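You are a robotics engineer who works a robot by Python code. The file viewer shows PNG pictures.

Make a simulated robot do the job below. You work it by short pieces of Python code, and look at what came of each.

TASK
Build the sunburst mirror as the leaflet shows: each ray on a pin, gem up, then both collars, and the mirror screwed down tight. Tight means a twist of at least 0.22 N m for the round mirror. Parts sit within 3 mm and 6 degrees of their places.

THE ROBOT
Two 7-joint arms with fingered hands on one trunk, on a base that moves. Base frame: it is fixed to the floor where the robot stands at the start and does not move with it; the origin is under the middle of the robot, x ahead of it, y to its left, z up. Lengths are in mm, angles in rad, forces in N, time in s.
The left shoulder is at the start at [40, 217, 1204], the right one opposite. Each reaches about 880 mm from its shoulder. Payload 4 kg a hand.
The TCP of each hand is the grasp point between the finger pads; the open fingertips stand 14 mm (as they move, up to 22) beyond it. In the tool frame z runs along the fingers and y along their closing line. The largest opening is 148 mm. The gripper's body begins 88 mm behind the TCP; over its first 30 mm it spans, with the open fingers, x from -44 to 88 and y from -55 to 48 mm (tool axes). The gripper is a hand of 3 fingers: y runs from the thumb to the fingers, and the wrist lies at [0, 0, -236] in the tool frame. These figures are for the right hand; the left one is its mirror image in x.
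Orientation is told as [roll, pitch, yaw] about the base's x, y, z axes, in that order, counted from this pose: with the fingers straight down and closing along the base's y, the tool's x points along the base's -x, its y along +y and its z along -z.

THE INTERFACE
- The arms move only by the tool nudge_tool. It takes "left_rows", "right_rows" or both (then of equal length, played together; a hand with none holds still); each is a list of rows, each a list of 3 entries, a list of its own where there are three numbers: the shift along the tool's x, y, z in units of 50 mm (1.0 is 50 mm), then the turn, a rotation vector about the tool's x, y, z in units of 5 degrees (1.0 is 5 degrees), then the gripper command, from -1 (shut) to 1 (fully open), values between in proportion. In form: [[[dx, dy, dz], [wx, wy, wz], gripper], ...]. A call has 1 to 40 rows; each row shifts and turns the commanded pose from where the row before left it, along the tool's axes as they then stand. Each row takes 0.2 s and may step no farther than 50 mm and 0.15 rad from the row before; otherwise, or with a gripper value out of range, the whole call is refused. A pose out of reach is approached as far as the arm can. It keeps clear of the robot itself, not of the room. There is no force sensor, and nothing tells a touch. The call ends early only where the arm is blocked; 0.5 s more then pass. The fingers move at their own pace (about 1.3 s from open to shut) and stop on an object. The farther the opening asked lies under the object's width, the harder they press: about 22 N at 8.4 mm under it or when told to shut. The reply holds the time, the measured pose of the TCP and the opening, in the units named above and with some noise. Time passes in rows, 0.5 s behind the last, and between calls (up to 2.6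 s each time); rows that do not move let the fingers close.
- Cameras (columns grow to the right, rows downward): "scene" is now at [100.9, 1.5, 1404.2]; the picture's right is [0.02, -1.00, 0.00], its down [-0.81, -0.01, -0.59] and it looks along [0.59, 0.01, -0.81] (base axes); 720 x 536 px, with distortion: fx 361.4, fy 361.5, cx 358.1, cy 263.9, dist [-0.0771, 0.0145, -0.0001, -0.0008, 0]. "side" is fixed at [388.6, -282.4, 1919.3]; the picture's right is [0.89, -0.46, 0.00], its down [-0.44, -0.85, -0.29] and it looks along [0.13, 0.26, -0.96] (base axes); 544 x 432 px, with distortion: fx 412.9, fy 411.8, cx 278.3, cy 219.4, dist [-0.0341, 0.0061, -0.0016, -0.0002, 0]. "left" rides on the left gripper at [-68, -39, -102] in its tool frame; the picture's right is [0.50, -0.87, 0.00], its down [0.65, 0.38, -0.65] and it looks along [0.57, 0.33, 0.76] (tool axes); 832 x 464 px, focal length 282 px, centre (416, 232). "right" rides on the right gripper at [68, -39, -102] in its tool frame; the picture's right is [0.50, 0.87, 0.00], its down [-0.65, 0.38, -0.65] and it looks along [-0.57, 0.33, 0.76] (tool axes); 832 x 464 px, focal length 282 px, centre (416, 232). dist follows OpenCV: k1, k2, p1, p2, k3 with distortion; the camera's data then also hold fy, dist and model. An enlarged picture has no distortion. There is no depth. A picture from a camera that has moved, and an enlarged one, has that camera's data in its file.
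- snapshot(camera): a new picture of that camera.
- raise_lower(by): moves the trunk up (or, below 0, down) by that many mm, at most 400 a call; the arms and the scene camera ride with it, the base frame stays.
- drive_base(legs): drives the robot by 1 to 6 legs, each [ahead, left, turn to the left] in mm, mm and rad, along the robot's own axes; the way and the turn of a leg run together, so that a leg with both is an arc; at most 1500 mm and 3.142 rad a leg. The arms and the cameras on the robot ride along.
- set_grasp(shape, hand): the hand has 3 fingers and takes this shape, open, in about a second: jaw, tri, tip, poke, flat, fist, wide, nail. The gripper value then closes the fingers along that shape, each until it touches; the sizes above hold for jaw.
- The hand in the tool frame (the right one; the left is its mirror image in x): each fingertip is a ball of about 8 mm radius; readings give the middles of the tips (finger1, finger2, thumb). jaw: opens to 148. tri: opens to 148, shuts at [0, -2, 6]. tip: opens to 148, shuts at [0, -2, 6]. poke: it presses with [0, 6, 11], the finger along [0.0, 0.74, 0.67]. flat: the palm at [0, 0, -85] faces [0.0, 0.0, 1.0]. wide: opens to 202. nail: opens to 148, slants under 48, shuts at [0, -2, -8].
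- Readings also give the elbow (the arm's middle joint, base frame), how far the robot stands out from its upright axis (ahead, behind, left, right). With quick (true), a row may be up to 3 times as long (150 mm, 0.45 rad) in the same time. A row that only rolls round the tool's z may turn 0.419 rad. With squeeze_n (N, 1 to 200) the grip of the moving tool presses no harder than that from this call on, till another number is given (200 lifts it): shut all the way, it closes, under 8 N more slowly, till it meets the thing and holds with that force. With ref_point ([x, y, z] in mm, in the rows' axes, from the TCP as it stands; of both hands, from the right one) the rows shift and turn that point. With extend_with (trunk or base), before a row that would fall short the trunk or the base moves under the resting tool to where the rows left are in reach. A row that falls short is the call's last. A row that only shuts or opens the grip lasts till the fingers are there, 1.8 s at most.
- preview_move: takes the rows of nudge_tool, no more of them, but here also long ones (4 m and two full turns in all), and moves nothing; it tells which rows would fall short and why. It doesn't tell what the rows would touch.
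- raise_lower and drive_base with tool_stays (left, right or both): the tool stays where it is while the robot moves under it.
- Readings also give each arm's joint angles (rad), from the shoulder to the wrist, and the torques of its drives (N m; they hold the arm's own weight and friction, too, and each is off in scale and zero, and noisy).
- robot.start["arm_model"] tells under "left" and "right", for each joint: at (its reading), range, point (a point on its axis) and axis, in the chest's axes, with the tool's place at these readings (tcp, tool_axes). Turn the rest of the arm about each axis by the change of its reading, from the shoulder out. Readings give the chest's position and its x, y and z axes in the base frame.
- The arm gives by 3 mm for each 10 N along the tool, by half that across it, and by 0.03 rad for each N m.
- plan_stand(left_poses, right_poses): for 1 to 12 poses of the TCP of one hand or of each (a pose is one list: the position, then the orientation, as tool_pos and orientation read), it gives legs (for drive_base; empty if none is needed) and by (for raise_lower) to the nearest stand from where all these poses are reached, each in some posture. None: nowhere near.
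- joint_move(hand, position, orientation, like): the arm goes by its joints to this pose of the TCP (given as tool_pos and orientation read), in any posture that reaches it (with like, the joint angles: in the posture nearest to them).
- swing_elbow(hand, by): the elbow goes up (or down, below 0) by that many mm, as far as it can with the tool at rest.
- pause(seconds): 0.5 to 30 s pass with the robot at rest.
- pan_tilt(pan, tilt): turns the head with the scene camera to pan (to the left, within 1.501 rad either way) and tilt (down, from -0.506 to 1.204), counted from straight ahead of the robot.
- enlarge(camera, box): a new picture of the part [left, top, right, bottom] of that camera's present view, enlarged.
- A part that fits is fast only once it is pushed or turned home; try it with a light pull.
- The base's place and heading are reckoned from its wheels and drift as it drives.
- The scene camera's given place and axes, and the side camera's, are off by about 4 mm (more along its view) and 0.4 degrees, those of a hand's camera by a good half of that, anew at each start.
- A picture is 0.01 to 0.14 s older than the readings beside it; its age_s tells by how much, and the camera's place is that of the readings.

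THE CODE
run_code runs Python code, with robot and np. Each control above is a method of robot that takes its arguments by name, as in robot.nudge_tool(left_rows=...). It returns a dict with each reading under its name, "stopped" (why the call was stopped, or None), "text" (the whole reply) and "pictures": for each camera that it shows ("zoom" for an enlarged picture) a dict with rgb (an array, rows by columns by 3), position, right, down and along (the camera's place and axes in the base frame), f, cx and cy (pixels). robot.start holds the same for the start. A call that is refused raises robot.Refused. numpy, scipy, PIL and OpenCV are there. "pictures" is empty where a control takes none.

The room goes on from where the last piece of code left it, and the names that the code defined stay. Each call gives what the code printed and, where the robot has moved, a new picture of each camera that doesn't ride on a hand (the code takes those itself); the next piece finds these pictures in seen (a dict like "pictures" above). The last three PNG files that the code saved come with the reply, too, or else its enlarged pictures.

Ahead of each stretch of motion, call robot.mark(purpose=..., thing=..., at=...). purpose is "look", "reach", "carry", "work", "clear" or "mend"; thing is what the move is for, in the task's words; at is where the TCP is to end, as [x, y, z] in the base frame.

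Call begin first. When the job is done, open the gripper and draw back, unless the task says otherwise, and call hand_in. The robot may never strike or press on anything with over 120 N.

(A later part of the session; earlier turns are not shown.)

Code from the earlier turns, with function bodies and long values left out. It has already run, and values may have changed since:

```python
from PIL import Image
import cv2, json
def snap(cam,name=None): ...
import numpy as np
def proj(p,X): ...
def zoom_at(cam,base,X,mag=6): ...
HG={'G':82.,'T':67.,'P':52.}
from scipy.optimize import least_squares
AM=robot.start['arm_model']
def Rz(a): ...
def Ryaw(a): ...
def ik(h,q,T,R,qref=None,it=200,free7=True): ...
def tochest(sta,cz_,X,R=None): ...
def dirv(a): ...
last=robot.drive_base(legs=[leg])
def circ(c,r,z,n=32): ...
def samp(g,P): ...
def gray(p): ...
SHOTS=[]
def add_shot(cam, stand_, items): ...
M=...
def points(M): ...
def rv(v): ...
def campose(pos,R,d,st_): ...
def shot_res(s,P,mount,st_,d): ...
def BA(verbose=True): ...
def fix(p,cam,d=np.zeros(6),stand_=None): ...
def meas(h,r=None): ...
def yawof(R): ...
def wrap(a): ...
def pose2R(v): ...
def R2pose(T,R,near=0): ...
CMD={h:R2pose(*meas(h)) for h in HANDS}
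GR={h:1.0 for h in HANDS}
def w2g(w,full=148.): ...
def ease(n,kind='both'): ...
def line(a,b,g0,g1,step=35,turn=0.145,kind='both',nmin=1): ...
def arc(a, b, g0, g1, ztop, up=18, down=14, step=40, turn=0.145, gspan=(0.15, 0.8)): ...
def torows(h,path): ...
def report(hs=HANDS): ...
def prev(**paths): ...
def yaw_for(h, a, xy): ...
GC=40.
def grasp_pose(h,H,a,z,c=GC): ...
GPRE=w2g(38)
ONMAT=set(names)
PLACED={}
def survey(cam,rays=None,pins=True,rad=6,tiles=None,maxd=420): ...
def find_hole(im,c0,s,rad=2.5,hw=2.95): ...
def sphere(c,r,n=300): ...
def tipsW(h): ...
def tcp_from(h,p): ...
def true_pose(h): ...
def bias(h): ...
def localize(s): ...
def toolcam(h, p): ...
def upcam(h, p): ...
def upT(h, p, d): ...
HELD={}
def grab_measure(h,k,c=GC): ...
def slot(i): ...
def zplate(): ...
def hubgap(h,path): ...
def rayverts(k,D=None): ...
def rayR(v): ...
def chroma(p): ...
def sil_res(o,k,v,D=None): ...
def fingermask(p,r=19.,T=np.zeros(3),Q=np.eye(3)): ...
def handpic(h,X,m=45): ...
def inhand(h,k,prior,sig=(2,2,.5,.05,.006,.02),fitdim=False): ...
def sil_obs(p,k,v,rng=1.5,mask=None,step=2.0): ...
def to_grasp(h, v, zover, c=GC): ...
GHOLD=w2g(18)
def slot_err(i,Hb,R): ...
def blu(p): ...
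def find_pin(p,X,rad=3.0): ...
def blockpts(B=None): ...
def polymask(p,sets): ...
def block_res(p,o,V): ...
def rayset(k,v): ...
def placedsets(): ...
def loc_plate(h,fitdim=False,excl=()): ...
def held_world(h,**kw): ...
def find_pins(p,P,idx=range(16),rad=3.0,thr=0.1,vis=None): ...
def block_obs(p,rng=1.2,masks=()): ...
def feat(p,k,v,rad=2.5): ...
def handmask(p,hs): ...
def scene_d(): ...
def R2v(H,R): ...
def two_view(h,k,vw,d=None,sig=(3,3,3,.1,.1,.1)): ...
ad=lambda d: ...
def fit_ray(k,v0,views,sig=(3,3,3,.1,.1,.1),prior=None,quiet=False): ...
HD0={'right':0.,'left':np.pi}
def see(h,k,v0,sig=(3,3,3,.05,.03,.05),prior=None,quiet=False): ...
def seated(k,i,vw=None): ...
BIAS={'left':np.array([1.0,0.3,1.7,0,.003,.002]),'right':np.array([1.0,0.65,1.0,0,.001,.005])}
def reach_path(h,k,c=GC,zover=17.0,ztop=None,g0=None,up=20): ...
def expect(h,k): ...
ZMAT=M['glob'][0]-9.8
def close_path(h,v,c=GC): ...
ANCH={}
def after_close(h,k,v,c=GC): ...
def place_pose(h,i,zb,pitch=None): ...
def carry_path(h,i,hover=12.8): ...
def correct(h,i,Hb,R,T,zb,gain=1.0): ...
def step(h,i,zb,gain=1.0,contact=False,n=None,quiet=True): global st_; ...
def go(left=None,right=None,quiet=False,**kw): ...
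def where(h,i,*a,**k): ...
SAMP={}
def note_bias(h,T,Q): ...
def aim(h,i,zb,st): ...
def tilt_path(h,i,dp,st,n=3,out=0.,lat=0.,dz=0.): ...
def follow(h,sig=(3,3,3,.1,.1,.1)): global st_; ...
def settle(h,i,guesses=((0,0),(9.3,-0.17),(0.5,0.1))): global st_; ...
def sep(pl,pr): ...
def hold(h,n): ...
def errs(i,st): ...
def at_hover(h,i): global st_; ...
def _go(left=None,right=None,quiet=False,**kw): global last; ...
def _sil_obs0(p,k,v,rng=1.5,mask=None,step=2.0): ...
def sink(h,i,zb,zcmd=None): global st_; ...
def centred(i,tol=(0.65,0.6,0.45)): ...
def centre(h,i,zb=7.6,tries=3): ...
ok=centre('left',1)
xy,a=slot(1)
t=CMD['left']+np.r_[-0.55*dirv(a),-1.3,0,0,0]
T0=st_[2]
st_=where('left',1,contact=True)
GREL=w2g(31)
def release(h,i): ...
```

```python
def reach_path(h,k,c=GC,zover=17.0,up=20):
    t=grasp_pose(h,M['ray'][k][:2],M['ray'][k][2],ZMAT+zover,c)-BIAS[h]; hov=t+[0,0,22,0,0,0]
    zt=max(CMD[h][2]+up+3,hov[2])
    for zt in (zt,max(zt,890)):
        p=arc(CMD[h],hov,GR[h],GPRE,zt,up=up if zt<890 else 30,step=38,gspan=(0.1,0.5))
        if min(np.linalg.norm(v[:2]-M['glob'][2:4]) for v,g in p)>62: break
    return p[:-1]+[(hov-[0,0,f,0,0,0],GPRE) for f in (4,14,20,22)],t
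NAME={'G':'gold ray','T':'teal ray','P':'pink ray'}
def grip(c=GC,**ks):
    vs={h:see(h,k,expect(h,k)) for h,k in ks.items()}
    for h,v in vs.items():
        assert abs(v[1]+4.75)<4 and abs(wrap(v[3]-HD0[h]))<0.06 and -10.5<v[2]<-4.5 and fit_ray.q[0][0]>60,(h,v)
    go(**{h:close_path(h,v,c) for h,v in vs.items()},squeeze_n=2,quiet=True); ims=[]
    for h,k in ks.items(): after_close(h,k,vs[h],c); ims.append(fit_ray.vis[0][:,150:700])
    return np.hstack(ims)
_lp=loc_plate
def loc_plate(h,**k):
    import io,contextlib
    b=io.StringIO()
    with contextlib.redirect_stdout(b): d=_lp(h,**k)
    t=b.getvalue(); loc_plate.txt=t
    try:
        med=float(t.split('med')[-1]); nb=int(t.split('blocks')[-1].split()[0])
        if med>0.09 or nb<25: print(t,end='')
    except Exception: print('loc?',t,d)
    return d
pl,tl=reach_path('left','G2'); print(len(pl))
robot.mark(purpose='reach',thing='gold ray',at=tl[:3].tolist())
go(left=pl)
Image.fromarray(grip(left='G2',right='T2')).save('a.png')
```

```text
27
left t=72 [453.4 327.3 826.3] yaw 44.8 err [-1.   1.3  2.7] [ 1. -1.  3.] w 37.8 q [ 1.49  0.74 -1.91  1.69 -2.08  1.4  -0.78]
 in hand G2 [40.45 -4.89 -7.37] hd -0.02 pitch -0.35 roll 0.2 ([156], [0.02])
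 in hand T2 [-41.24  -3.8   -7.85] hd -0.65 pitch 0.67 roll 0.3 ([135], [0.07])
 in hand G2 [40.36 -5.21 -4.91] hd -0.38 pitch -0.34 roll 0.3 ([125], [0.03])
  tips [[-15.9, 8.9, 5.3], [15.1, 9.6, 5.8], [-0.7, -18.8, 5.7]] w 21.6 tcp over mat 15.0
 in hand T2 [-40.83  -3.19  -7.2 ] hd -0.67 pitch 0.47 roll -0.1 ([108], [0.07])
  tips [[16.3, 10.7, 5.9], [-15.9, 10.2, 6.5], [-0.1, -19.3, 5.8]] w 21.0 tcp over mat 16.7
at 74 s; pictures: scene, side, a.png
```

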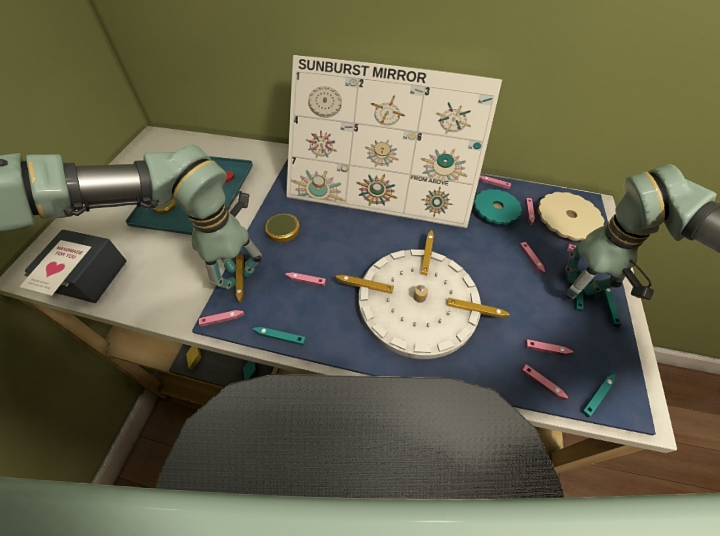

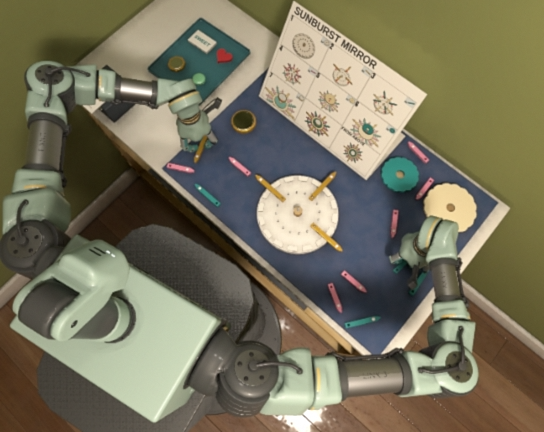

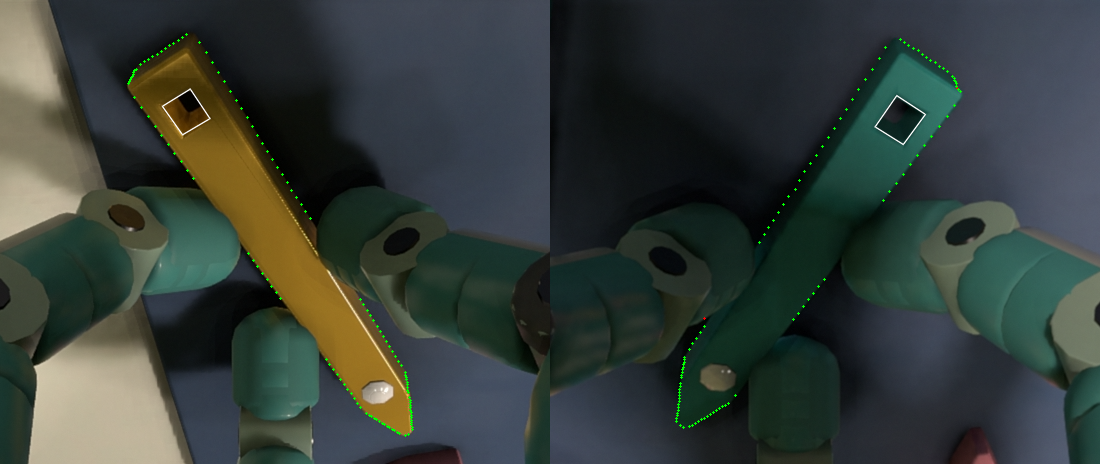

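```python
print(last['right_tool_pos'],true_pose('right'),CMD['right'])
SIDE={'left':1,'right':-1}  # the thumb's side of the ray
def aim(h,i,zb,st):
    Hb,R,T,Q=st; xy,a=slot(i); xy=xy-0.15*SIDE[h]*dirv(a+np.pi/2); da=wrap(a-np.arctan2(R[1,0],R[0,0]))
    Tn=np.r_[xy,zplate()+zb]+Rz(da)@(T-Hb); S=np.array(SAMP[h]); w=0.5**np.arange(len(S))[::-1]
    j=S[-1]-(w@S)/w.sum()
    return CMD[h]+np.r_[Tn-T+j[:3],da+j[3],0,0]
def centred(h,i):
    al,la,ri=errs(i,st_); la*=SIDE[h]; ri*=SIDE[h]
    return abs(al)<0.9 and -0.9<la<0.7 and -0.75<ri<0.45 and st_[0][2]-zplate()<9.3
def centre(h,i,zb=7.9,tries=3):
    sink(h,i,zb)
    for n in range(tries):
        if centred(h,i): return True
        z=st_[0][2]-zplate(); slip=abs(HELD[h][1][4]-ANCH[h][4])>0.03
        sink(h,i,zb,zcmd=CMD[h][2]-(0 if slip else float(np.clip(z-6.6,0,0.9 if z<9.3 else z-8))))
    return centred(h,i)
def where(h,i,contact=False,c=GC,quiet=False):
    k,v=HELD[h]; a=ANCH[h]; zg=lambda v: v[2]+c*np.sin(v[4])
    v=see(h,k,v,sig=(3,3,3,.05,.1,.1),prior=lambda v:[(zg(v)-zg(a))/(0.08),(v[4]-a[4])/(0.015 if contact else 0.003),(v[5]-a[5])/.03],quiet=quiet); HELD[h]=(k,v)
    n=len(SHOTS); d=loc_plate(h); where.shot=SHOTS[n:]; del SHOTS[n:]
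    T,Q=upT(h,snap(h),d); R=Q@rayR(v); Hb=T+Q@v[:3]-9.8*R[:,2]; slot_err(i,Hb,R); where.d=d
    return Hb,R,T,Q
def put(h,i):
    at_hover(h,i); im=fit_ray.vis[0]
    assert fit_ray.q[0][0]>60 and fit_ray.q[1][0]<0.11 and abs(HELD[h][1][5])<0.14, 'check the fit'
    ok=centre(h,i); im=fit_ray.vis[0]
    if ok: ok=release(h,i); im=settle.vis[0]
    else: print('not centred')
    Image.fromarray(im[:,130:720]).save('a.png'); return ok
pl,tl=carry_path('left',9); print(len(pl),hubgap('left',pl))
robot.mark(purpose='carry',thing='gold ray',at=tl[:3].tolist())
go(left=pl)
put('left',9)
```

```text
[800.9, -251.7, 823.4] [ 801.02 -249.87  825.64    0.25   -0.     -0.01] [ 798.66 -251.86  821.85    0.25   -0.     -0.01]
18 50.8950596870425
left t=78 [505.4 -28.6 857.8] yaw 19.4 err [0.1 0.3 3.1] [-1. -0. -1.] w 20.7 q [ 1.49  0.   -1.84  1.84 -2.18  1.58 -0.39]
 in hand G2 [39.   -5.21 -4.87] hd 0.17 pitch -0.44 roll 1.7 ([120], [0.04])
 slot 9: along 2.63 lat 0.27 | lat at rim 0.57 | dyaw 0.42 | bottom over plate 13.29 (rim 13.74) pitch 0.6 roll 1.9
 in hand G2 [40.43 -5.1  -3.76] hd 0.23 pitch -2.04 roll 2.6 ([119], [0.03])
 slot 9: along -2.63 lat -0.56 | lat at rim -0.18 | dyaw 0.52 | bottom over plate 8.57 (rim 7.87) pitch -1.0 roll 2.8
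  cmd [ 2.3   1.54 -5.39] got [ 3.07  1.95 -5.81]
 in hand G2 [40.34 -4.54 -3.81] hd 1.09 pitch -1.98 roll 3.0 ([120], [0.03])
 slot 9: along -0.39 lat -0.60 | lat at rim -0.09 | dyaw 0.71 | bottom over plate 6.74 (rim 6.15) pitch -0.8 roll 3.1
  cmd [-2.17 -0.74 -0.9 ] got [-1.94 -0.68 -1.71]
 settled ([145, 89], [0.04, 0.07])
 slot 9: along -0.62 lat -0.09 | lat at rim -0.02 | dyaw 0.09 | bottom over plate 0.78 (rim 0.48) pitch -0.4 roll -0.2
 SEATED
at 82 s; pictures: scene, side, a.png
```

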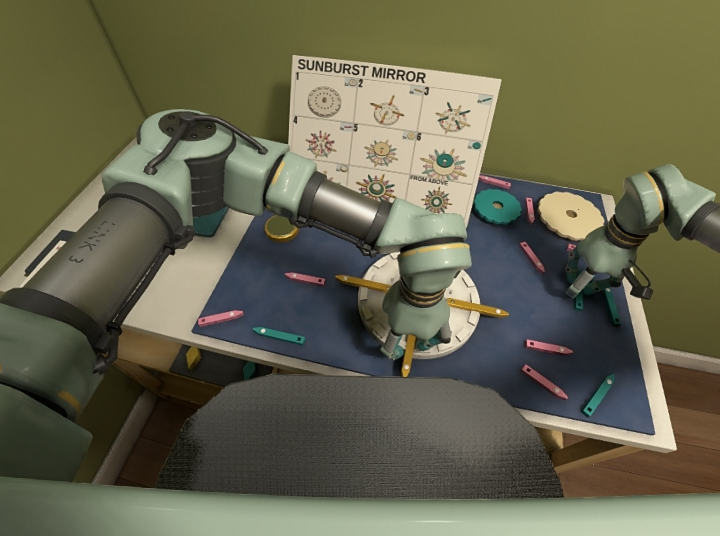

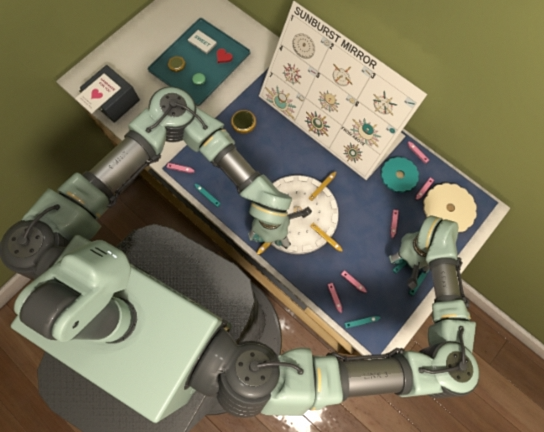

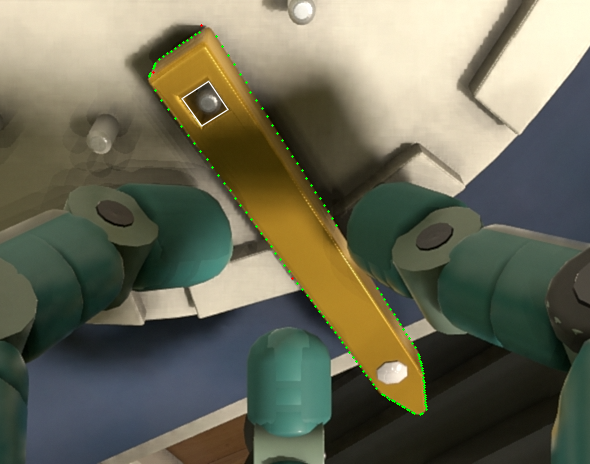

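```python
import inspect
RNGS=[(2.5,1.3,0.8)]
def fit_ray(k,v0,views,sig=(3,3,3,.1,.1,.1),prior=None,quiet=False,rngs=(2.5,1.3,0.8)):
    v=np.array(v0,float); L=HG[k[0]]; x=np.r_[v,np.zeros(len(views))]; sig=np.array(sig,float)
    for rng in rngs:
        O=[(sil_obs(p,k,x[:6],rng,m),)+feat(p,k,x[:6],rng+.5) for p,m in views]
        def f(x):
            v=x[:6]; r=[]; g0=v[:3]+rayR(v)@[L,0,M['glob'][1]]
            for j,((p,m),(o,Oh,Og)) in enumerate(zip(views,O)):
                kk=p['f']/((v[:3]-p['position'])@p['along'])
                if len(o['U']): r.append((sil_res(o,k,v)+x[6+j])/0.35)
                if Oh is not None: r+=[(proj(p,v[:3])[0]-Oh)/kk/(0.45 if k[0]=='G' else .25)]*3
                if Og is not None: r+=[(proj(p,g0)[0]-Og)/kk/0.3]*3
            r=np.concatenate(r) if r else np.zeros(0); r=np.sign(r)*1.2*np.sqrt(np.log1p((r/1.2)**2))
            return np.r_[r,(v-v0)/sig,x[6:]/0.15,prior(v) if prior else []]
        s_=least_squares(f,x); x=s_.x
    v=x[:6]; fit_ray.vis=[]; med=[]; fit_ray.score=0; fit_ray.off=[]
    for j,((p,m),(o,Oh,Og)) in enumerate(zip(views,O)):
        im=p['rgb'].copy(); kk=p['f']/((v[:3]-p['position'])@p['along'])
        if len(o['U']):
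            rs=sil_res(o,k,v)+x[6+j]; med.append(round(float(np.median(np.abs(rs))),2)); fit_ray.score+=np.exp(-(rs/.2)**2).sum()
            for u,r_ in zip(o['U'],rs): cv2.circle(im,(int(round(u[0])),int(round(u[1]))),1,(0,255,0) if abs(r_)<.35 else (255,0,0),-1)
        for Ob,X in ((Oh,v[:3]),(Og,v[:3]+rayR(v)@[L,0,M['glob'][1]])):
            if Ob is not None: e=np.linalg.norm(proj(p,X)[0]-Ob)/kk; fit_ray.score+=8*np.exp(-(e/.6)**2); fit_ray.off.append(round(float(e),2))
        cv2.polylines(im,[np.round(proj(p,v[:3]+np.array([[3,3,0],[3,-3,0],[-3,-3,0],[-3,3,0]])@rayR(v).T)*16).astype(np.int32)],True,(255,255,255),1,cv2.LINE_AA,4)
        fit_ray.vis.append(im)
    fit_ray.q=([len(o[0]['U']) for o in O],med,fit_ray.off)
    return v
def see(h,k,v0,sig=(3,3,3,.05,.03,.05),prior=None,quiet=False):
    p=upcam(h,handpic(h,rayset(k,v0),14)); vs=[(p,fingermask(p,8+last[h+'_width']/2))]; best=None
    for rngs in ((1.0,0.7),(2.5,1.3,0.8)):
        try: v=fit_ray(k,v0,vs,sig,prior,rngs=rngs)
        except Exception as e: continue
        if best is None or fit_ray.score>best[0]: best=(fit_ray.score,v,fit_ray.vis,fit_ray.q)
    _,v,fit_ray.vis,fit_ray.q=best
    if not quiet: print(' in hand',k,v[:3].round(2),'hd %.2f pitch %.2f roll %.1f'%(np.degrees(wrap(v[3]-HD0[h])),np.degrees(v[4]),np.degrees(v[5])),fit_ray.q)
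    return v
def settle(h,i,guesses=((0,0),(9.3,-0.17),(0.5,0.1))):
    global st_
    k=HELD[h][0]; held=HELD.pop(h); xy,a=slot(i); n=len(SHOTS)
    PLACED[i]=k+'s'; M['ray'][k+'s']=np.r_[xy,a]
    d=loc_plate(h); del SHOTS[n:]; del PLACED[i]; del M['ray'][k+'s']
    T,Q=upT(h,snap(h),d); r=8+last[h+'_width']/2; v0=np.r_[xy,zplate()+9.8,a,0,0]; X=rayset(k,v0)
    p1=fix(handpic(h,(np.vstack([X,X+[0,0,8]])-T)@Q,12),h,d); p2=fix(zoom_at('scene',fix(snap('scene'),'scene'),X,6),'scene',scene_d())
    views=[(p,handmask(p,[(h,T,Q,r)])) for p in (p1,p2)]; best=None
    for zb,pt in guesses:
        try: v=fit_ray(k,v0+[0,0,zb,0,pt,0],views,quiet=True)
        except Exception as e: continue
        if best is None or fit_ray.score>best[0]: best=(fit_ray.score,v,fit_ray.vis,fit_ray.q)
    v=best[1]; R=rayR(v); st_=(v[:3]-9.8*R[:,2],R,T,Q); print(' settled',best[3]); slot_err(i,*st_[:2]); settle.vis=best[2]; settle.vw=v; HELD[h]=held
    ok=abs(st_[0][2]-zplate())<1.6 and abs(v[4])<0.035 and np.linalg.norm(st_[0][:2]-xy)<1.5
    if ok: seated(k,i,v); del HELD[h]
    print(' SEATED' if ok else ' NOT SEATED'); return ok
ZG={'left':-5.15,'right':-5.55}
def after_close(h,k,v,c=GC):
    ONMAT.discard(k); v=v.copy(); v[1]=-4.4; v[2]=ZG[h]; v[3]=HD0[h]; v[4:]=0
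    v=see(h,k,v,sig=(3,3,3,.05,.004,.03),prior=lambda v:[(v[2]+c*v[4]-ZG[h])/0.12]); HELD[h]=(k,v); ANCH[h]=v.copy()
    print('  tips',last[h+'_fingertips'],'w',last[h+'_width'],'read z over mat %.1f %.1f'%(last[h+'_tool_pos'][2]-ZMAT,true_pose(h)[2]-ZMAT))
    return v
def grip(c=GC,**ks):
    vs={}
    for h,k in ks.items():
        e=expect(h,k); zr=(e[2]+(M['glob'][0]-last[h+'_tool_pos'][2]))/2; e[2]=zr
        v=see(h,k,e,sig=(3,3,3,.05,.004,.03),prior=lambda v:[(v[2]+c*v[4]-zr)/0.15]); vs[h]=v
        assert abs(v[1]+4.75)<4 and abs(wrap(v[3]-HD0[h]))<0.06 and -10.5<v[2]<-4 and fit_ray.q[0][0]>60,(h,v)
    go(**{h:close_path(h,v,c) for h,v in vs.items()},squeeze_n=2,quiet=True); ims=[]
    for h,k in ks.items(): after_close(h,k,vs[h],c); ims.append(fit_ray.vis[0][:,150:700])
    return np.hstack(ims)
after_close('right','T2',HELD['right'][1])
def swap(hin,i,hout,k,c=GC):
    po,to=reach_path(hout,k,c); pi_,ti=carry_path(hin,i)
    for n in range(max(0,len(po)-len(pi_)),60):
        p=hold(hin,n)+pi_
        if sep(p,po)>250 or n>=len(po): break
    print(len(po),len(p),'sep %.0f'%sep(p,po),'hub %.0f'%hubgap(hin,pi_)); assert sep(p,po)>215
    robot.mark(purpose='carry',thing=NAME[HELD[hin][0][0]],at=ti[:3].tolist())
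    go(**{hin:p,hout:po})
swap('right',3,'left','T1')
put('right',3)
```

```text
in hand T2 [-40.8   -2.93  -5.64] hd -1.15 pitch 0.14 roll 0.7 ([108], [0.07], [0.13])
  tips [[14.7, 9.0, 5.1], [-15.2, 8.4, 4.9], [-0.7, -17.1, 5.4]] w 21.0 read z over mat 14.7 16.9
19 20 sep 250 hub 37
left t=87 [406.5 175.  825.2] yaw -69.5 err [0.1 0.6 1.6] [ 5. -2.  2.] w 38.8 q [ 1.67  0.51 -2.26  2.14 -2.19  1.16 -1.98]
right t=87 [643.6  93.5 855.7] yaw 65.7 err [ 1.5  2.7 -0.4] [ 8. -1.  2.] w 20.1 q [ 1.31  0.3  -1.52  1.45 -2.4   1.81  1.59]
 in hand T2 [-40.85  -3.41  -5.69] hd -0.54 pitch 0.22 roll 0.2 ([104], [0.03], [0.32, 0.17])
 slot 3: along 1.16 lat -0.99 | lat at rim -0.34 | dyaw 0.91 | bottom over plate 11.12 (rim 12.00) pitch 1.2 roll -0.1
 in hand T2 [-40.87  -3.34  -5.85] hd -0.62 pitch 0.42 roll -0.0 ([103], [0.02], [0.18, 0.21])
 slot 3: along -0.01 lat 0.67 | lat at rim 0.54 | dyaw -0.18 | bottom over plate 8.61 (rim 9.57) pitch 1.3 roll -0.4
  cmd [-0.92 -0.76 -3.22] got [-1.29 -0.58 -2.42]
 settled ([131, 63], [0.03, 0.03], [0.14, 0.09, 0.12, 0.15])
 slot 3: along -0.57 lat 0.46 | lat at rim 0.07 | dyaw -0.54 | bottom over plate 0.26 (rim 0.18) pitch -0.1 roll 0.2
 SEATED
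at 89 s; pictures: scene, side, a.png
```

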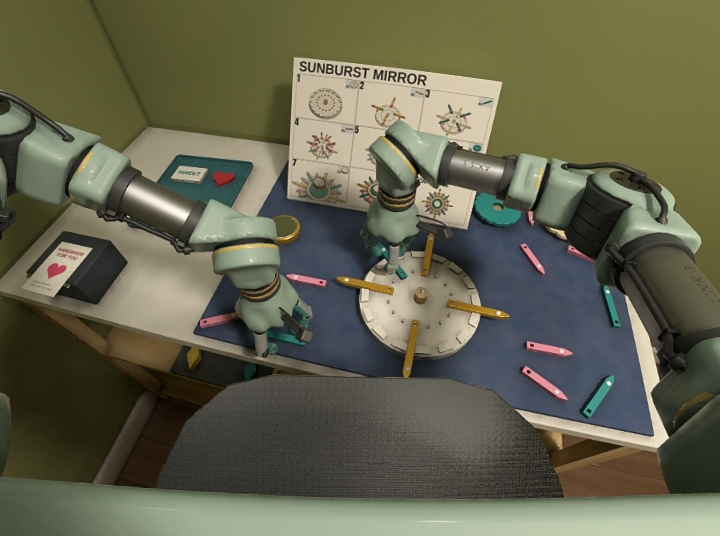

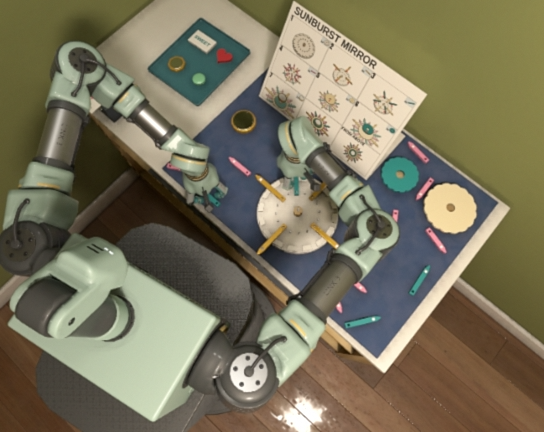

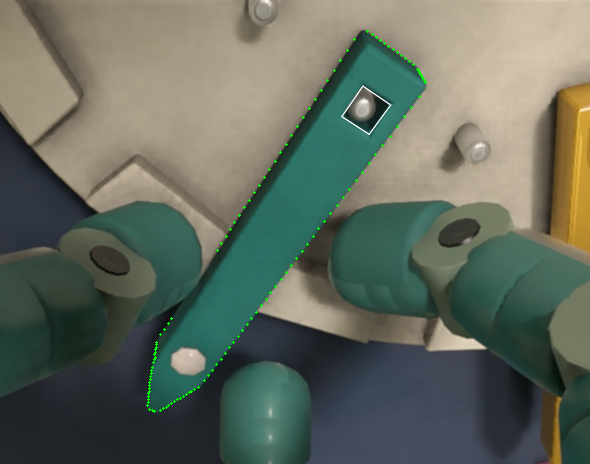

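```python
robot.mark(purpose='reach',thing='teal ray',at=CMD['left'][:3].tolist())
Image.fromarray(grip(left='T1')).save('a.png')
pi_,ti=carry_path('left',15); po,to=reach_path('right','T4')
print(len(pi_),len(po),hubgap('left',pi_)); print(prev(left=pi_)[:300]); print(prev(right=po)[:300])
```

```text
in hand T1 [40.51 -4.   -6.66] hd -0.18 pitch 0.30 roll 0.1 ([137], [0.04], [0.19, 0.2])
 in hand T1 [40.04 -5.44 -5.16] hd -0.27 pitch -0.03 roll 1.8 ([109], [0.04], [0.22, 0.13])
  tips [[-12.5, 8.2, 4.9], [14.3, 8.2, 4.1], [-0.1, -18.7, 5.1]] w 20.7 read z over mat 15.9 15.8
WARN q7 66.51910171351598 76.27760094678614
33 21 2.0635396835942954
left hand would fall short: row 17, 18, 19, 20, 21, 22, 23 (row 17: the arm would meet the other arm; short by 7.0 mm and 0.087 rad; no clear posture reaches the last pose from here; it does with the base 100.0 mm ahead and 0.0 to the left and the trunk moved by -300.0; it does with the tool turned 
every row is in reach
right fingertips at the last pose, as now bent (base frame): [[597.0, -318.0, 819.0], [637.0, -328.0, 819.0], [608.0, -356.0, 819.0]]
at 91 s; pictures: scene, side, a.png
```

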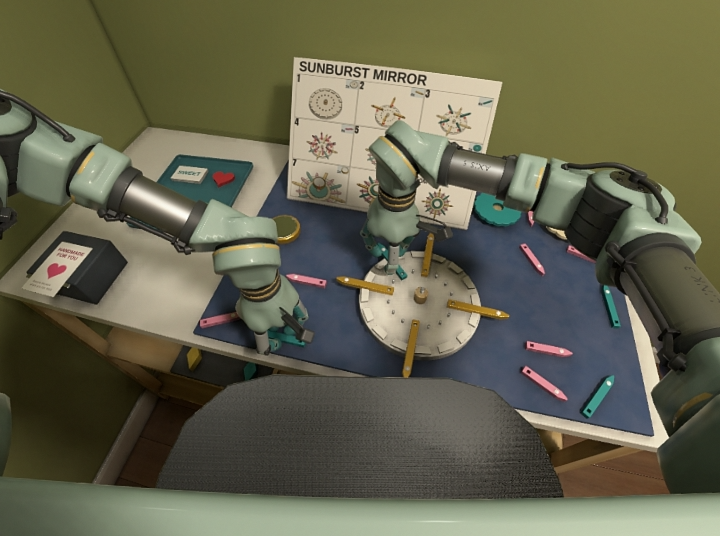

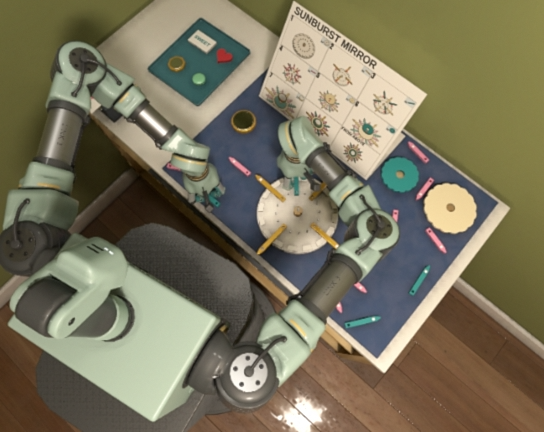

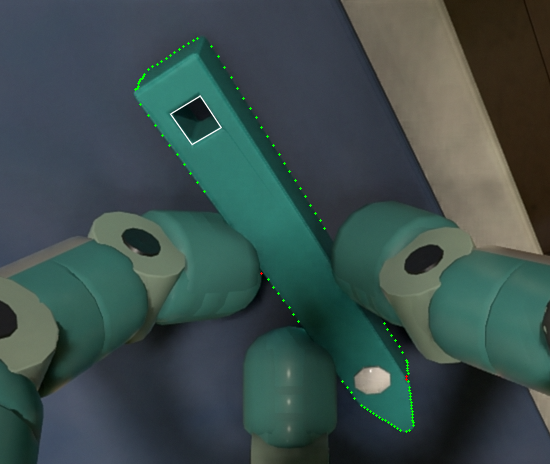

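```python
swap('left',7,'right','T4')
if put('left',7):
    robot.mark(purpose='reach',thing='teal ray',at=CMD['right'][:3].tolist())
    Image.fromarray(grip(right='T4')).save('b.png')
```

```text
21 32 sep 248 hub 52
left t=99 [514.9  48.6 855.9] yaw -25.7 err [0.8 1.1 1. ] [-0.  3.  5.] w 20.5 q [ 1.59  0.13 -1.98  1.82 -2.05  1.4  -1.28]
right t=99 [ 614.5 -333.5  825.1] yaw -15.4 err [1.8 1.8 0.8] [2. 5. 2.] w 35.8 q [ 0.7   1.47 -1.23  2.3  -2.43  1.47  2.87]
 in hand T1 [40.01 -5.46 -5.2 ] hd -0.38 pitch 0.03 roll 1.8 ([108], [0.03], [0.26, 0.1])
 slot 7: along 0.98 lat -0.24 | lat at rim -0.32 | dyaw -0.12 | bottom over plate 10.61 (rim 11.56) pitch 1.3 roll 1.9
 in hand T1 [40.02 -5.45 -5.29] hd -0.36 pitch 0.13 roll 1.8 ([109], [0.04], [0.31, 0.1])
 slot 7: along -0.44 lat -0.77 | lat at rim -0.85 | dyaw -0.12 | bottom over plate 9.19 (rim 10.17) pitch 1.4 roll 1.9
  cmd [ 0.79 -0.57 -2.71] got [ 1.5  -0.13 -1.38]
 in hand T1 [40.05 -5.41 -4.93] hd -0.31 pitch -0.39 roll 2.0 ([108], [0.04], [0.25, 0.12])
 slot 7: along 0.63 lat -0.51 | lat at rim -0.53 | dyaw -0.03 | bottom over plate 8.40 (rim 9.01) pitch 0.8 roll 2.1
  cmd [-0.48 -0.29 -0.9 ] got [-1.21  0.28 -1.15]
 settled ([128, 84], [0.04, 0.06], [0.34, 0.03, 1.83, 0.07])
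 slot 7: along -0.14 lat -0.19 | lat at rim -0.35 | dyaw -0.23 | bottom over plate 0.45 (rim 0.16) pitch -0.4 roll -1.3
 SEATED
 in hand T4 [-39.97  -4.47  -6.86] hd -0.19 pitch 0.07 roll 0.8 ([138], [0.04], [0.14, 0.44])
 in hand T4 [-40.97  -3.89  -5.58] hd -0.23 pitch 0.05 roll -0.1 ([109], [0.04], [0.1, 0.37])
  tips [[16.8, 8.9, 5.3], [-15.1, 9.3, 6.7], [-0.2, -17.8, 5.3]] w 22.6 read z over mat 16.4 15.0
at 102 s; pictures: scene, side, a.png, b.png
```

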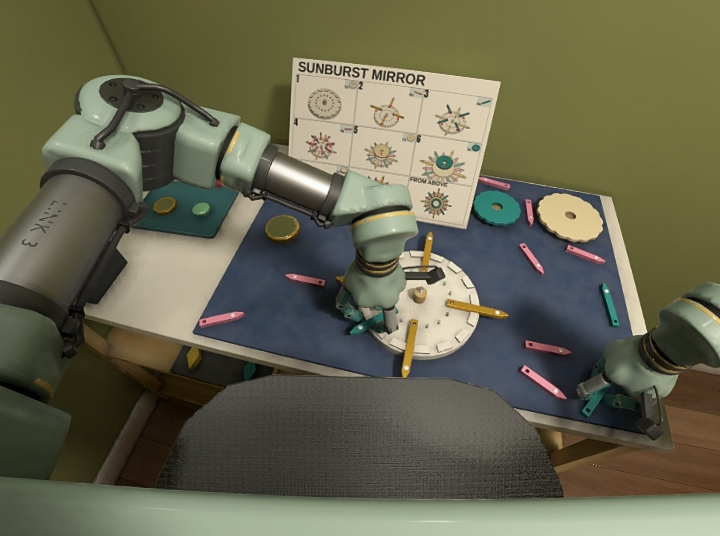

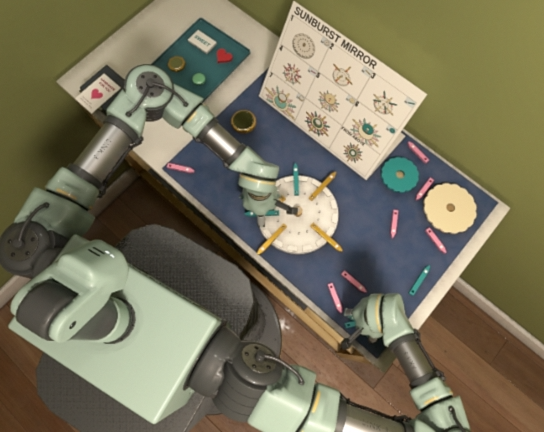

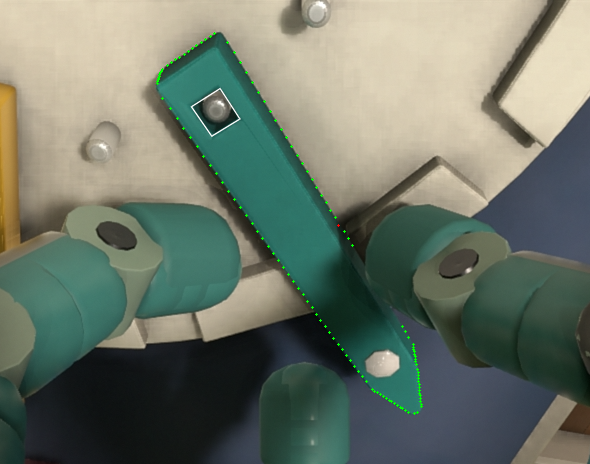

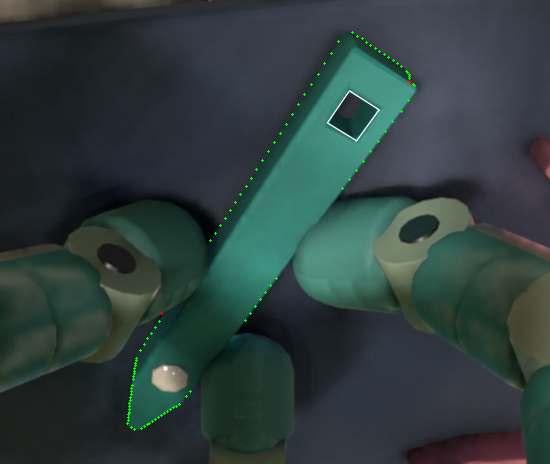

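```python
p,t=carry_path('right',15); print(np.degrees(t[3]),len(p))
t2=t.copy(); t2[3]=CMD['right'][3]+wrap(t[3]-CMD['right'][3]); p2=arc(CMD['right'],t2,GHOLD,GHOLD,t2[2]+9,up=24,step=30); print(len(p2),hubgap('right',p2))
print(prev(right=p2)[:600])
q0=np.array(last['right_joint angles']); sta=np.array(last['robot x, y, heading'])
T_,R_=tochest(sta,last['chest position'][2],t2[:3],pose2R(t2))
for d in (-.6,-.3,0,.3,.6):
    qr=np.array(AM['right']['at']); qr[0]+=d; qr[2]-=d; q,e,pts=ik('right',q0,T_,R_,qref=qr); print(q,round(e,1),pts[3])
Image.fromarray(np.zeros((8,8,3),np.uint8)).save('a.png')
```

```text
-25.689832730295368 16
16 50.12040539906265
every row is in reach
right fingertips at the last pose, as now bent (base frame): [[684.0, -25.0, 851.0], [713.0, -39.0, 850.0], [687.0, -56.0, 850.0]]
[ 0.97  0.56 -1.01  1.66 -2.86  2.27  2.66] 9.3 [ 310.82 -388.67 -166.96]
[ 1.07  0.6  -1.17  1.66 -2.71  2.11  2.82] 0.0 [ 318.06 -399.9  -141.01]
[ 1.29  0.64 -1.53  1.66 -2.38  1.78  3.06] 0.0 [ 333.44 -410.89  -82.97]
[ 1.51  0.62 -1.87  1.66 -2.1   1.49  3.23] 0.0 [ 347.56 -404.79  -26.16]
[ 1.71  0.53 -2.2   1.66 -1.83  1.19  3.34] 0.0 [ 360.28 -381.62   28.96]
at 102 s; pictures: scene, side, a.png
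```

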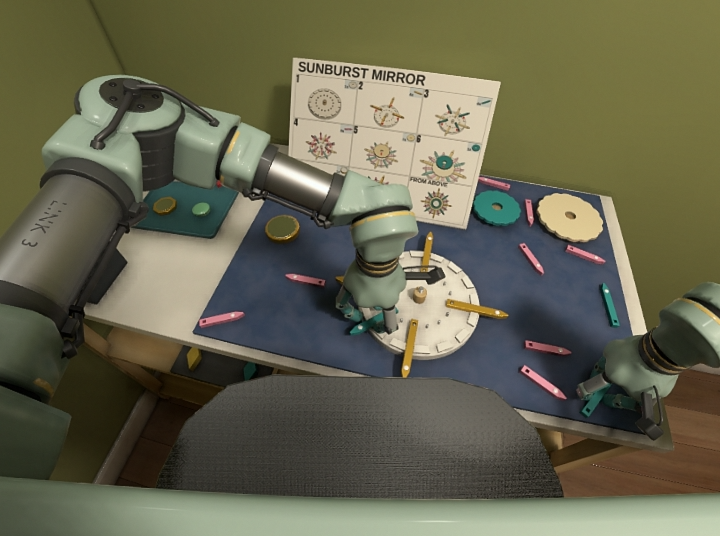

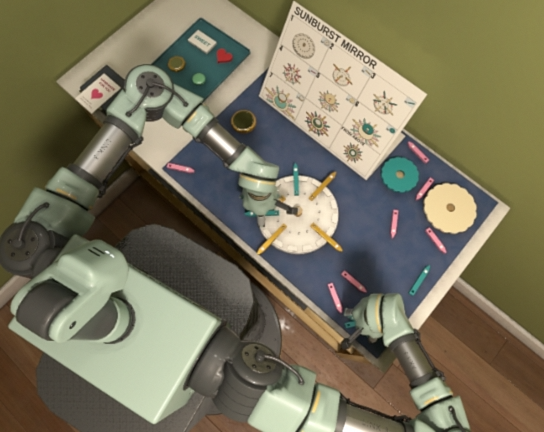

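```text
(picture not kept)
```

```python
swap('right',15,'left','P1')
put('right',15)
```

```text
14 16 sep 310 hub 50
left t=106 [525.3 219.6 825.7] yaw -69.7 err [0.6 1.6 2.1] [2. 4. 5.] w 37.5 q [ 1.61  0.39 -2.14  1.62 -1.89  1.2  -2.46]
right t=106 [695.  -37.7 856.1] yaw -25.5 err [1.1 3.8 0.1] [ 3.  1. -5.] w 19.7 q [ 1.13  0.62 -1.27  1.7  -2.63  2.03  2.92]
 in hand T4 [-40.88  -4.05  -5.67] hd -0.14 pitch 0.20 roll 1.6 ([104], [0.07], [0.11, 0.19])
 slot 15: along -1.30 lat 1.96 | lat at rim 2.18 | dyaw 0.31 | bottom over plate 11.01 (rim 12.42) pitch 2.0 roll 1.8
 in hand T4 [-40.91  -3.98  -5.74] hd -0.22 pitch 0.30 roll 1.7 ([106], [0.06], [0.01, 0.15])
 slot 15: along 1.49 lat -0.13 | lat at rim -0.35 | dyaw -0.30 | bottom over plate 8.89 (rim 10.36) pitch 2.1 roll 1.8
  cmd [ 0.3  -2.4  -3.11] got [ 1.45 -3.52 -2.06]
 in hand T4 [-40.94  -3.78  -5.48] hd -0.43 pitch -0.08 roll 1.6 ([105], [0.04], [0.04, 0.16])
 slot 15: along 0.57 lat -0.48 | lat at rim -0.58 | dyaw -0.13 | bottom over plate 7.52 (rim 8.64) pitch 1.6 roll 1.6
  cmd [-0.76  0.73 -0.9 ] got [-0.84  0.13 -1.71]
 in hand T4 [-40.93  -3.57  -5.49] hd -0.70 pitch -0.08 roll 1.5 ([105], [0.04], [0.03, 0.16])
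 slot 15: along 0.48 lat -0.62 | lat at rim -0.79 | dyaw -0.23 | bottom over plate 7.46 (rim 8.55) pitch 1.5 roll 1.6
  cmd [-0.08  0.49 -0.9 ] got [-0.18 -0.15 -0.09]
 in hand T4 [-40.91  -3.96  -5.85] hd -0.22 pitch 0.45 roll 1.5 ([106], [0.05], [0.01, 0.15])
 slot 15: along 0.20 lat 0.53 | lat at rim 0.72 | dyaw 0.27 | bottom over plate 5.91 (rim 7.35) pitch 2.0 roll 1.6
  cmd [-0.03  0.56 -0.86] got [ 0.33  1.57 -1.22]
 settled ([131, 115], [0.06, 0.05], [0.32, 0.09, 0.1, 0.17])
 slot 15: along -0.17 lat 0.10 | lat at rim 0.33 | dyaw 0.32 | bottom over plate -0.54 (rim -0.24) pitch 0.4 roll 0.7
 SEATED
at 110 s; pictures: scene, side, a.png
```

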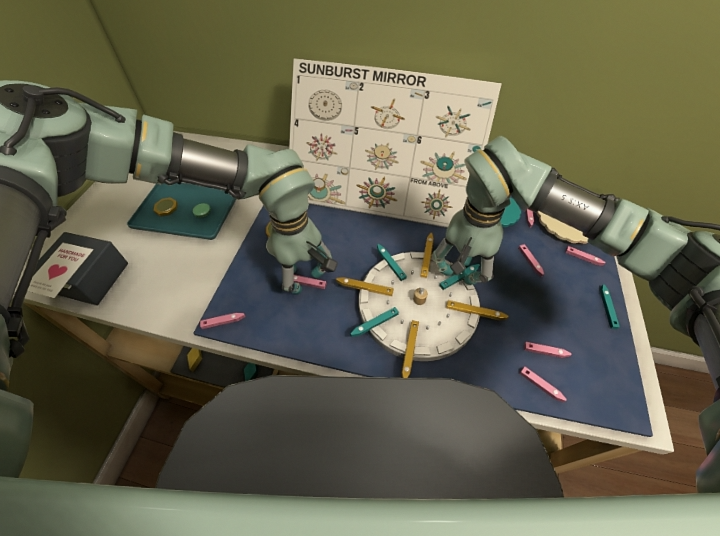

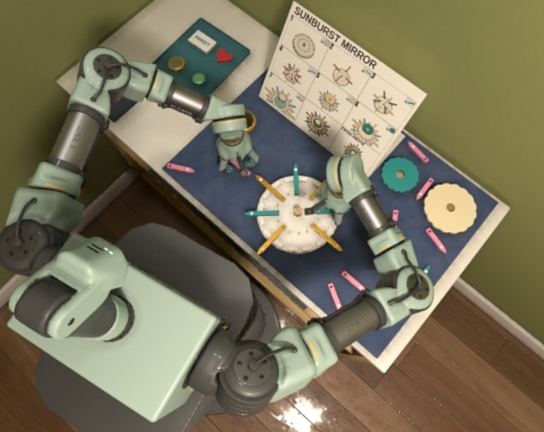

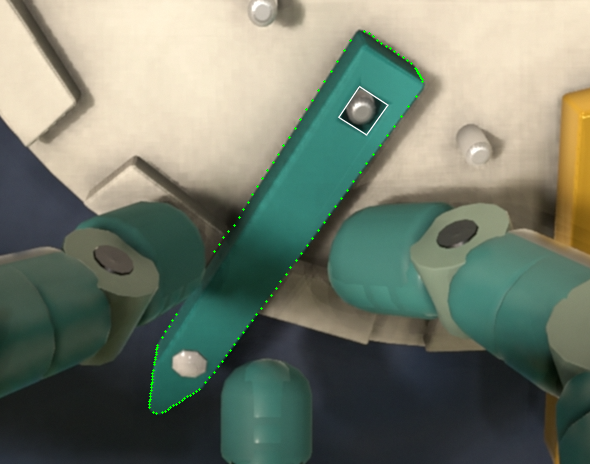

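```python
BIAS={'left':np.array([0.2,1.0,1.6,0,.003,.003]),'right':np.array([1.4,1.6,0.3,0,.001,.003])}
def aim(h,i,zb,st):
    Hb,R,T,Q=st; xy,a=slot(i); xy=xy-0.15*SIDE[h]*dirv(a+np.pi/2); da=wrap(a-np.arctan2(R[1,0],R[0,0]))
    Tn=np.r_[xy,zplate()+zb]+Rz(da)@(T-Hb); S=np.array(SAMP[h]); w=0.5**np.arange(len(S))[::-1]
    j=S[-1]-(w@S)/w.sum()
    if len(S)==1: j=np.r_[-0.28*(Tn-T)[:2],0,-0.2*da]
    return CMD[h]+np.r_[Tn-T+j[:3],da+j[3],0,0]
def centred(h,i):
    al,la,ri=errs(i,st_); la*=SIDE[h]; ri*=SIDE[h]
    return abs(al)<1.0 and -0.95<la<0.8 and -0.85<ri<0.6 and st_[0][2]-zplate()<9.3
def centre(h,i,zb=7.5,tries=3):
    sink(h,i,zb)
    for n in range(tries):
        if centred(h,i): return True
        z=st_[0][2]-zplate(); slip=abs(HELD[h][1][4]-ANCH[h][4])>0.03
        sink(h,i,zb,zcmd=CMD[h][2]-(0 if slip else float(np.clip(z-6.6,0,1.2 if z<9.3 else z-8))))
    return centred(h,i)
def fetch(h,k,c=GC):
    p,t=reach_path(h,k,c); robot.mark(purpose='reach',thing=NAME[k[0]],at=t[:3].tolist()); go(**{h:p})
    return grip(c,**{h:k})
def bring(h,i):
    p,t=carry_path(h,i,13.3); robot.mark(purpose='carry',thing=NAME[HELD[h][0][0]],at=t[:3].tolist()); go(**{h:p})
fetch('right','T3'); bring('right',11); put('right',11)
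```

```text
right t=113 [ 804.4 -314.7  825.5] yaw 25.8 err [2.4 0.5 0.5] [ 6. -0.  3.] w 36.2 q [ 1.04  1.19 -1.31  1.55 -2.24  1.59  1.57]
 in hand T3 [-40.69  -2.89  -7.34] hd -0.43 pitch 0.30 roll 0.3 ([127], [0.06], [0.14])
 in hand T3 [-39.87  -3.97  -5.67] hd -0.06 pitch 0.20 roll -0.2 ([108], [0.07], [0.18])
  tips [[16.2, 9.0, 5.2], [-15.0, 8.8, 5.1], [0.4, -17.9, 5.2]] w 22.2 read z over mat 16.2 15.4
right t=122 [562.1 -91.3 858.1] yaw 244.3 err [0.9 2.2 0.8] [2. 2. 2.] w 22.1 q [ 1.51  0.69 -1.91  2.23 -2.3   1.56 -1.  ]
 in hand T3 [-40.06  -3.6   -5.73] hd -0.45 pitch 0.31 roll 0.4 ([109], [0.03], [0.78])
 slot 11: along -1.29 lat -0.93 | lat at rim -1.26 | dyaw -0.46 | bottom over plate 14.42 (rim 15.25) pitch 1.2 roll 0.5
 in hand T3 [-40.    -3.76  -5.64] hd -0.34 pitch 0.18 roll 1.3 ([109], [0.04], [1.16])
 slot 11: along -0.31 lat -0.18 | lat at rim -0.27 | dyaw -0.11 | bottom over plate 7.80 (rim 8.57) pitch 1.1 roll 1.4
  cmd [ 0.51 -1.26 -6.92] got [ 0.42 -1.22 -6.68]
 settled ([133, 98], [0.05, 0.08], [0.12, 0.54])
 slot 11: along -0.52 lat -0.35 | lat at rim -0.11 | dyaw 0.34 | bottom over plate 0.20 (rim 0.12) pitch -0.1 roll 0.2
 SEATED
at 124 s; pictures: scene, side, a.png
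```

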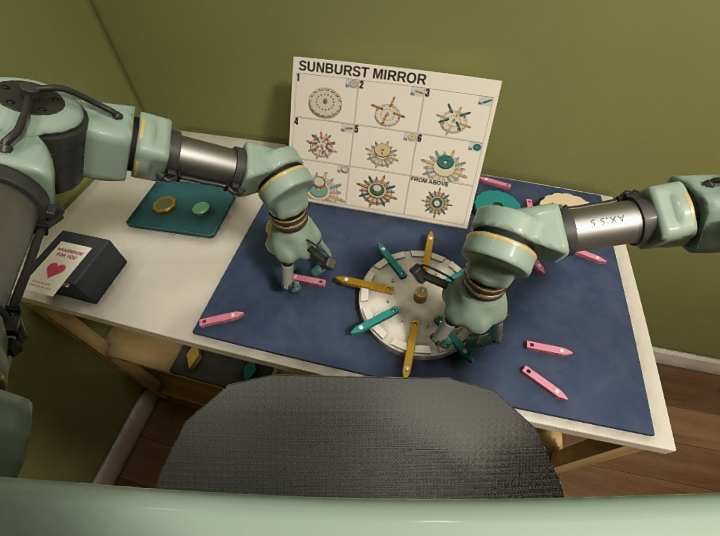

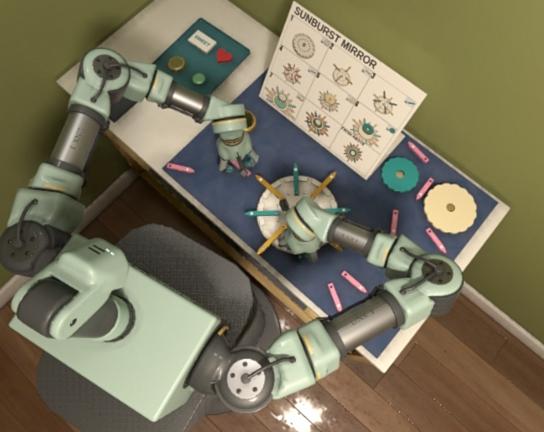

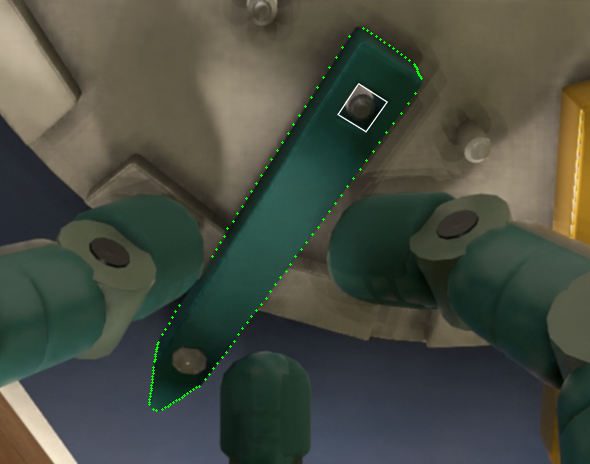

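```python
GREL=w2g(29)
robot.mark(purpose='reach',thing='pink ray',at=CMD['left'][:3].tolist())
grip(left='P1')
def swap(hin,i,hout,k,c=GC):
    po,to=reach_path(hout,k,c); pi_,ti=carry_path(hin,i,13.3)
    for n in range(max(0,len(po)-len(pi_)),60):
        p=hold(hin,n)+pi_
        if sep(p,po)>245 or n>=len(po): break
    print(len(po),len(p),'sep %.0f'%sep(p,po),'hub %.0f'%hubgap(hin,pi_)); assert sep(p,po)>215
    robot.mark(purpose='carry',thing=NAME[HELD[hin][0][0]],at=ti[:3].tolist())
    go(**{hin:p,hout:po})
swap('left',6,'right','P3')
put('left',6)
```

```text
in hand P1 [41.59 -4.84 -7.43] hd 0.03 pitch 0.00 roll -0.6 ([127], [0.04], [0.17, 0.07])
 in hand P1 [39.93 -4.69 -5.15] hd 0.04 pitch -0.07 roll -0.1 ([94], [0.05], [0.16, 0.2])
  tips [[-15.5, 8.6, 5.9], [15.9, 8.6, 6.1], [0.2, -17.5, 6.3]] w 19.9 read z over mat 16.0 14.8
14 14 sep 313 hub 50
left t=128 [540.3  78.8 854.8] yaw -48.2 err [ 0.5  2.6 -0.7] [4. 5. 2.] w 19.9 q [ 1.63  0.13 -2.03  1.72 -1.96  1.33 -1.78]
right t=128 [ 654.4 -247.7  824.9] yaw 290.0 err [ 3.5  0.6 -0.1] [-3.  1.  2.] w 38.3 q [ 1.63  1.15 -2.18  2.15 -2.24  1.29 -2.22]
 in hand P1 [39.74 -4.08 -5.15] hd -0.19 pitch -0.07 roll -1.0 ([93], [0.04], [0.14, 0.08])
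 slot 6: along 0.58 lat -2.88 | lat at rim -2.89 | dyaw -0.02 | bottom over plate 10.31 (rim 11.07) pitch 1.1 roll -1.1
 in hand P1 [39.61 -3.42 -5.09] hd 0.91 pitch -0.18 roll -0.4 ([93], [0.04], [0.17, 0.11])
 slot 6: along 0.02 lat -0.55 | lat at rim 0.21 | dyaw 1.06 | bottom over plate 8.87 (rim 9.54) pitch 0.9 roll -0.5
  cmd [-1.2  -1.62 -2.81] got [-1.71 -2.4  -1.53]
 settled ([113, 94], [0.05, 0.06], [0.32, 0.09, 0.05, 0.09])
 slot 6: along -0.48 lat -0.05 | lat at rim 0.16 | dyaw 0.30 | bottom over plate -0.13 (rim -0.08) pitch 0.1 roll -1.4
 SEATED
at 131 s; pictures: scene, side, a.png
```

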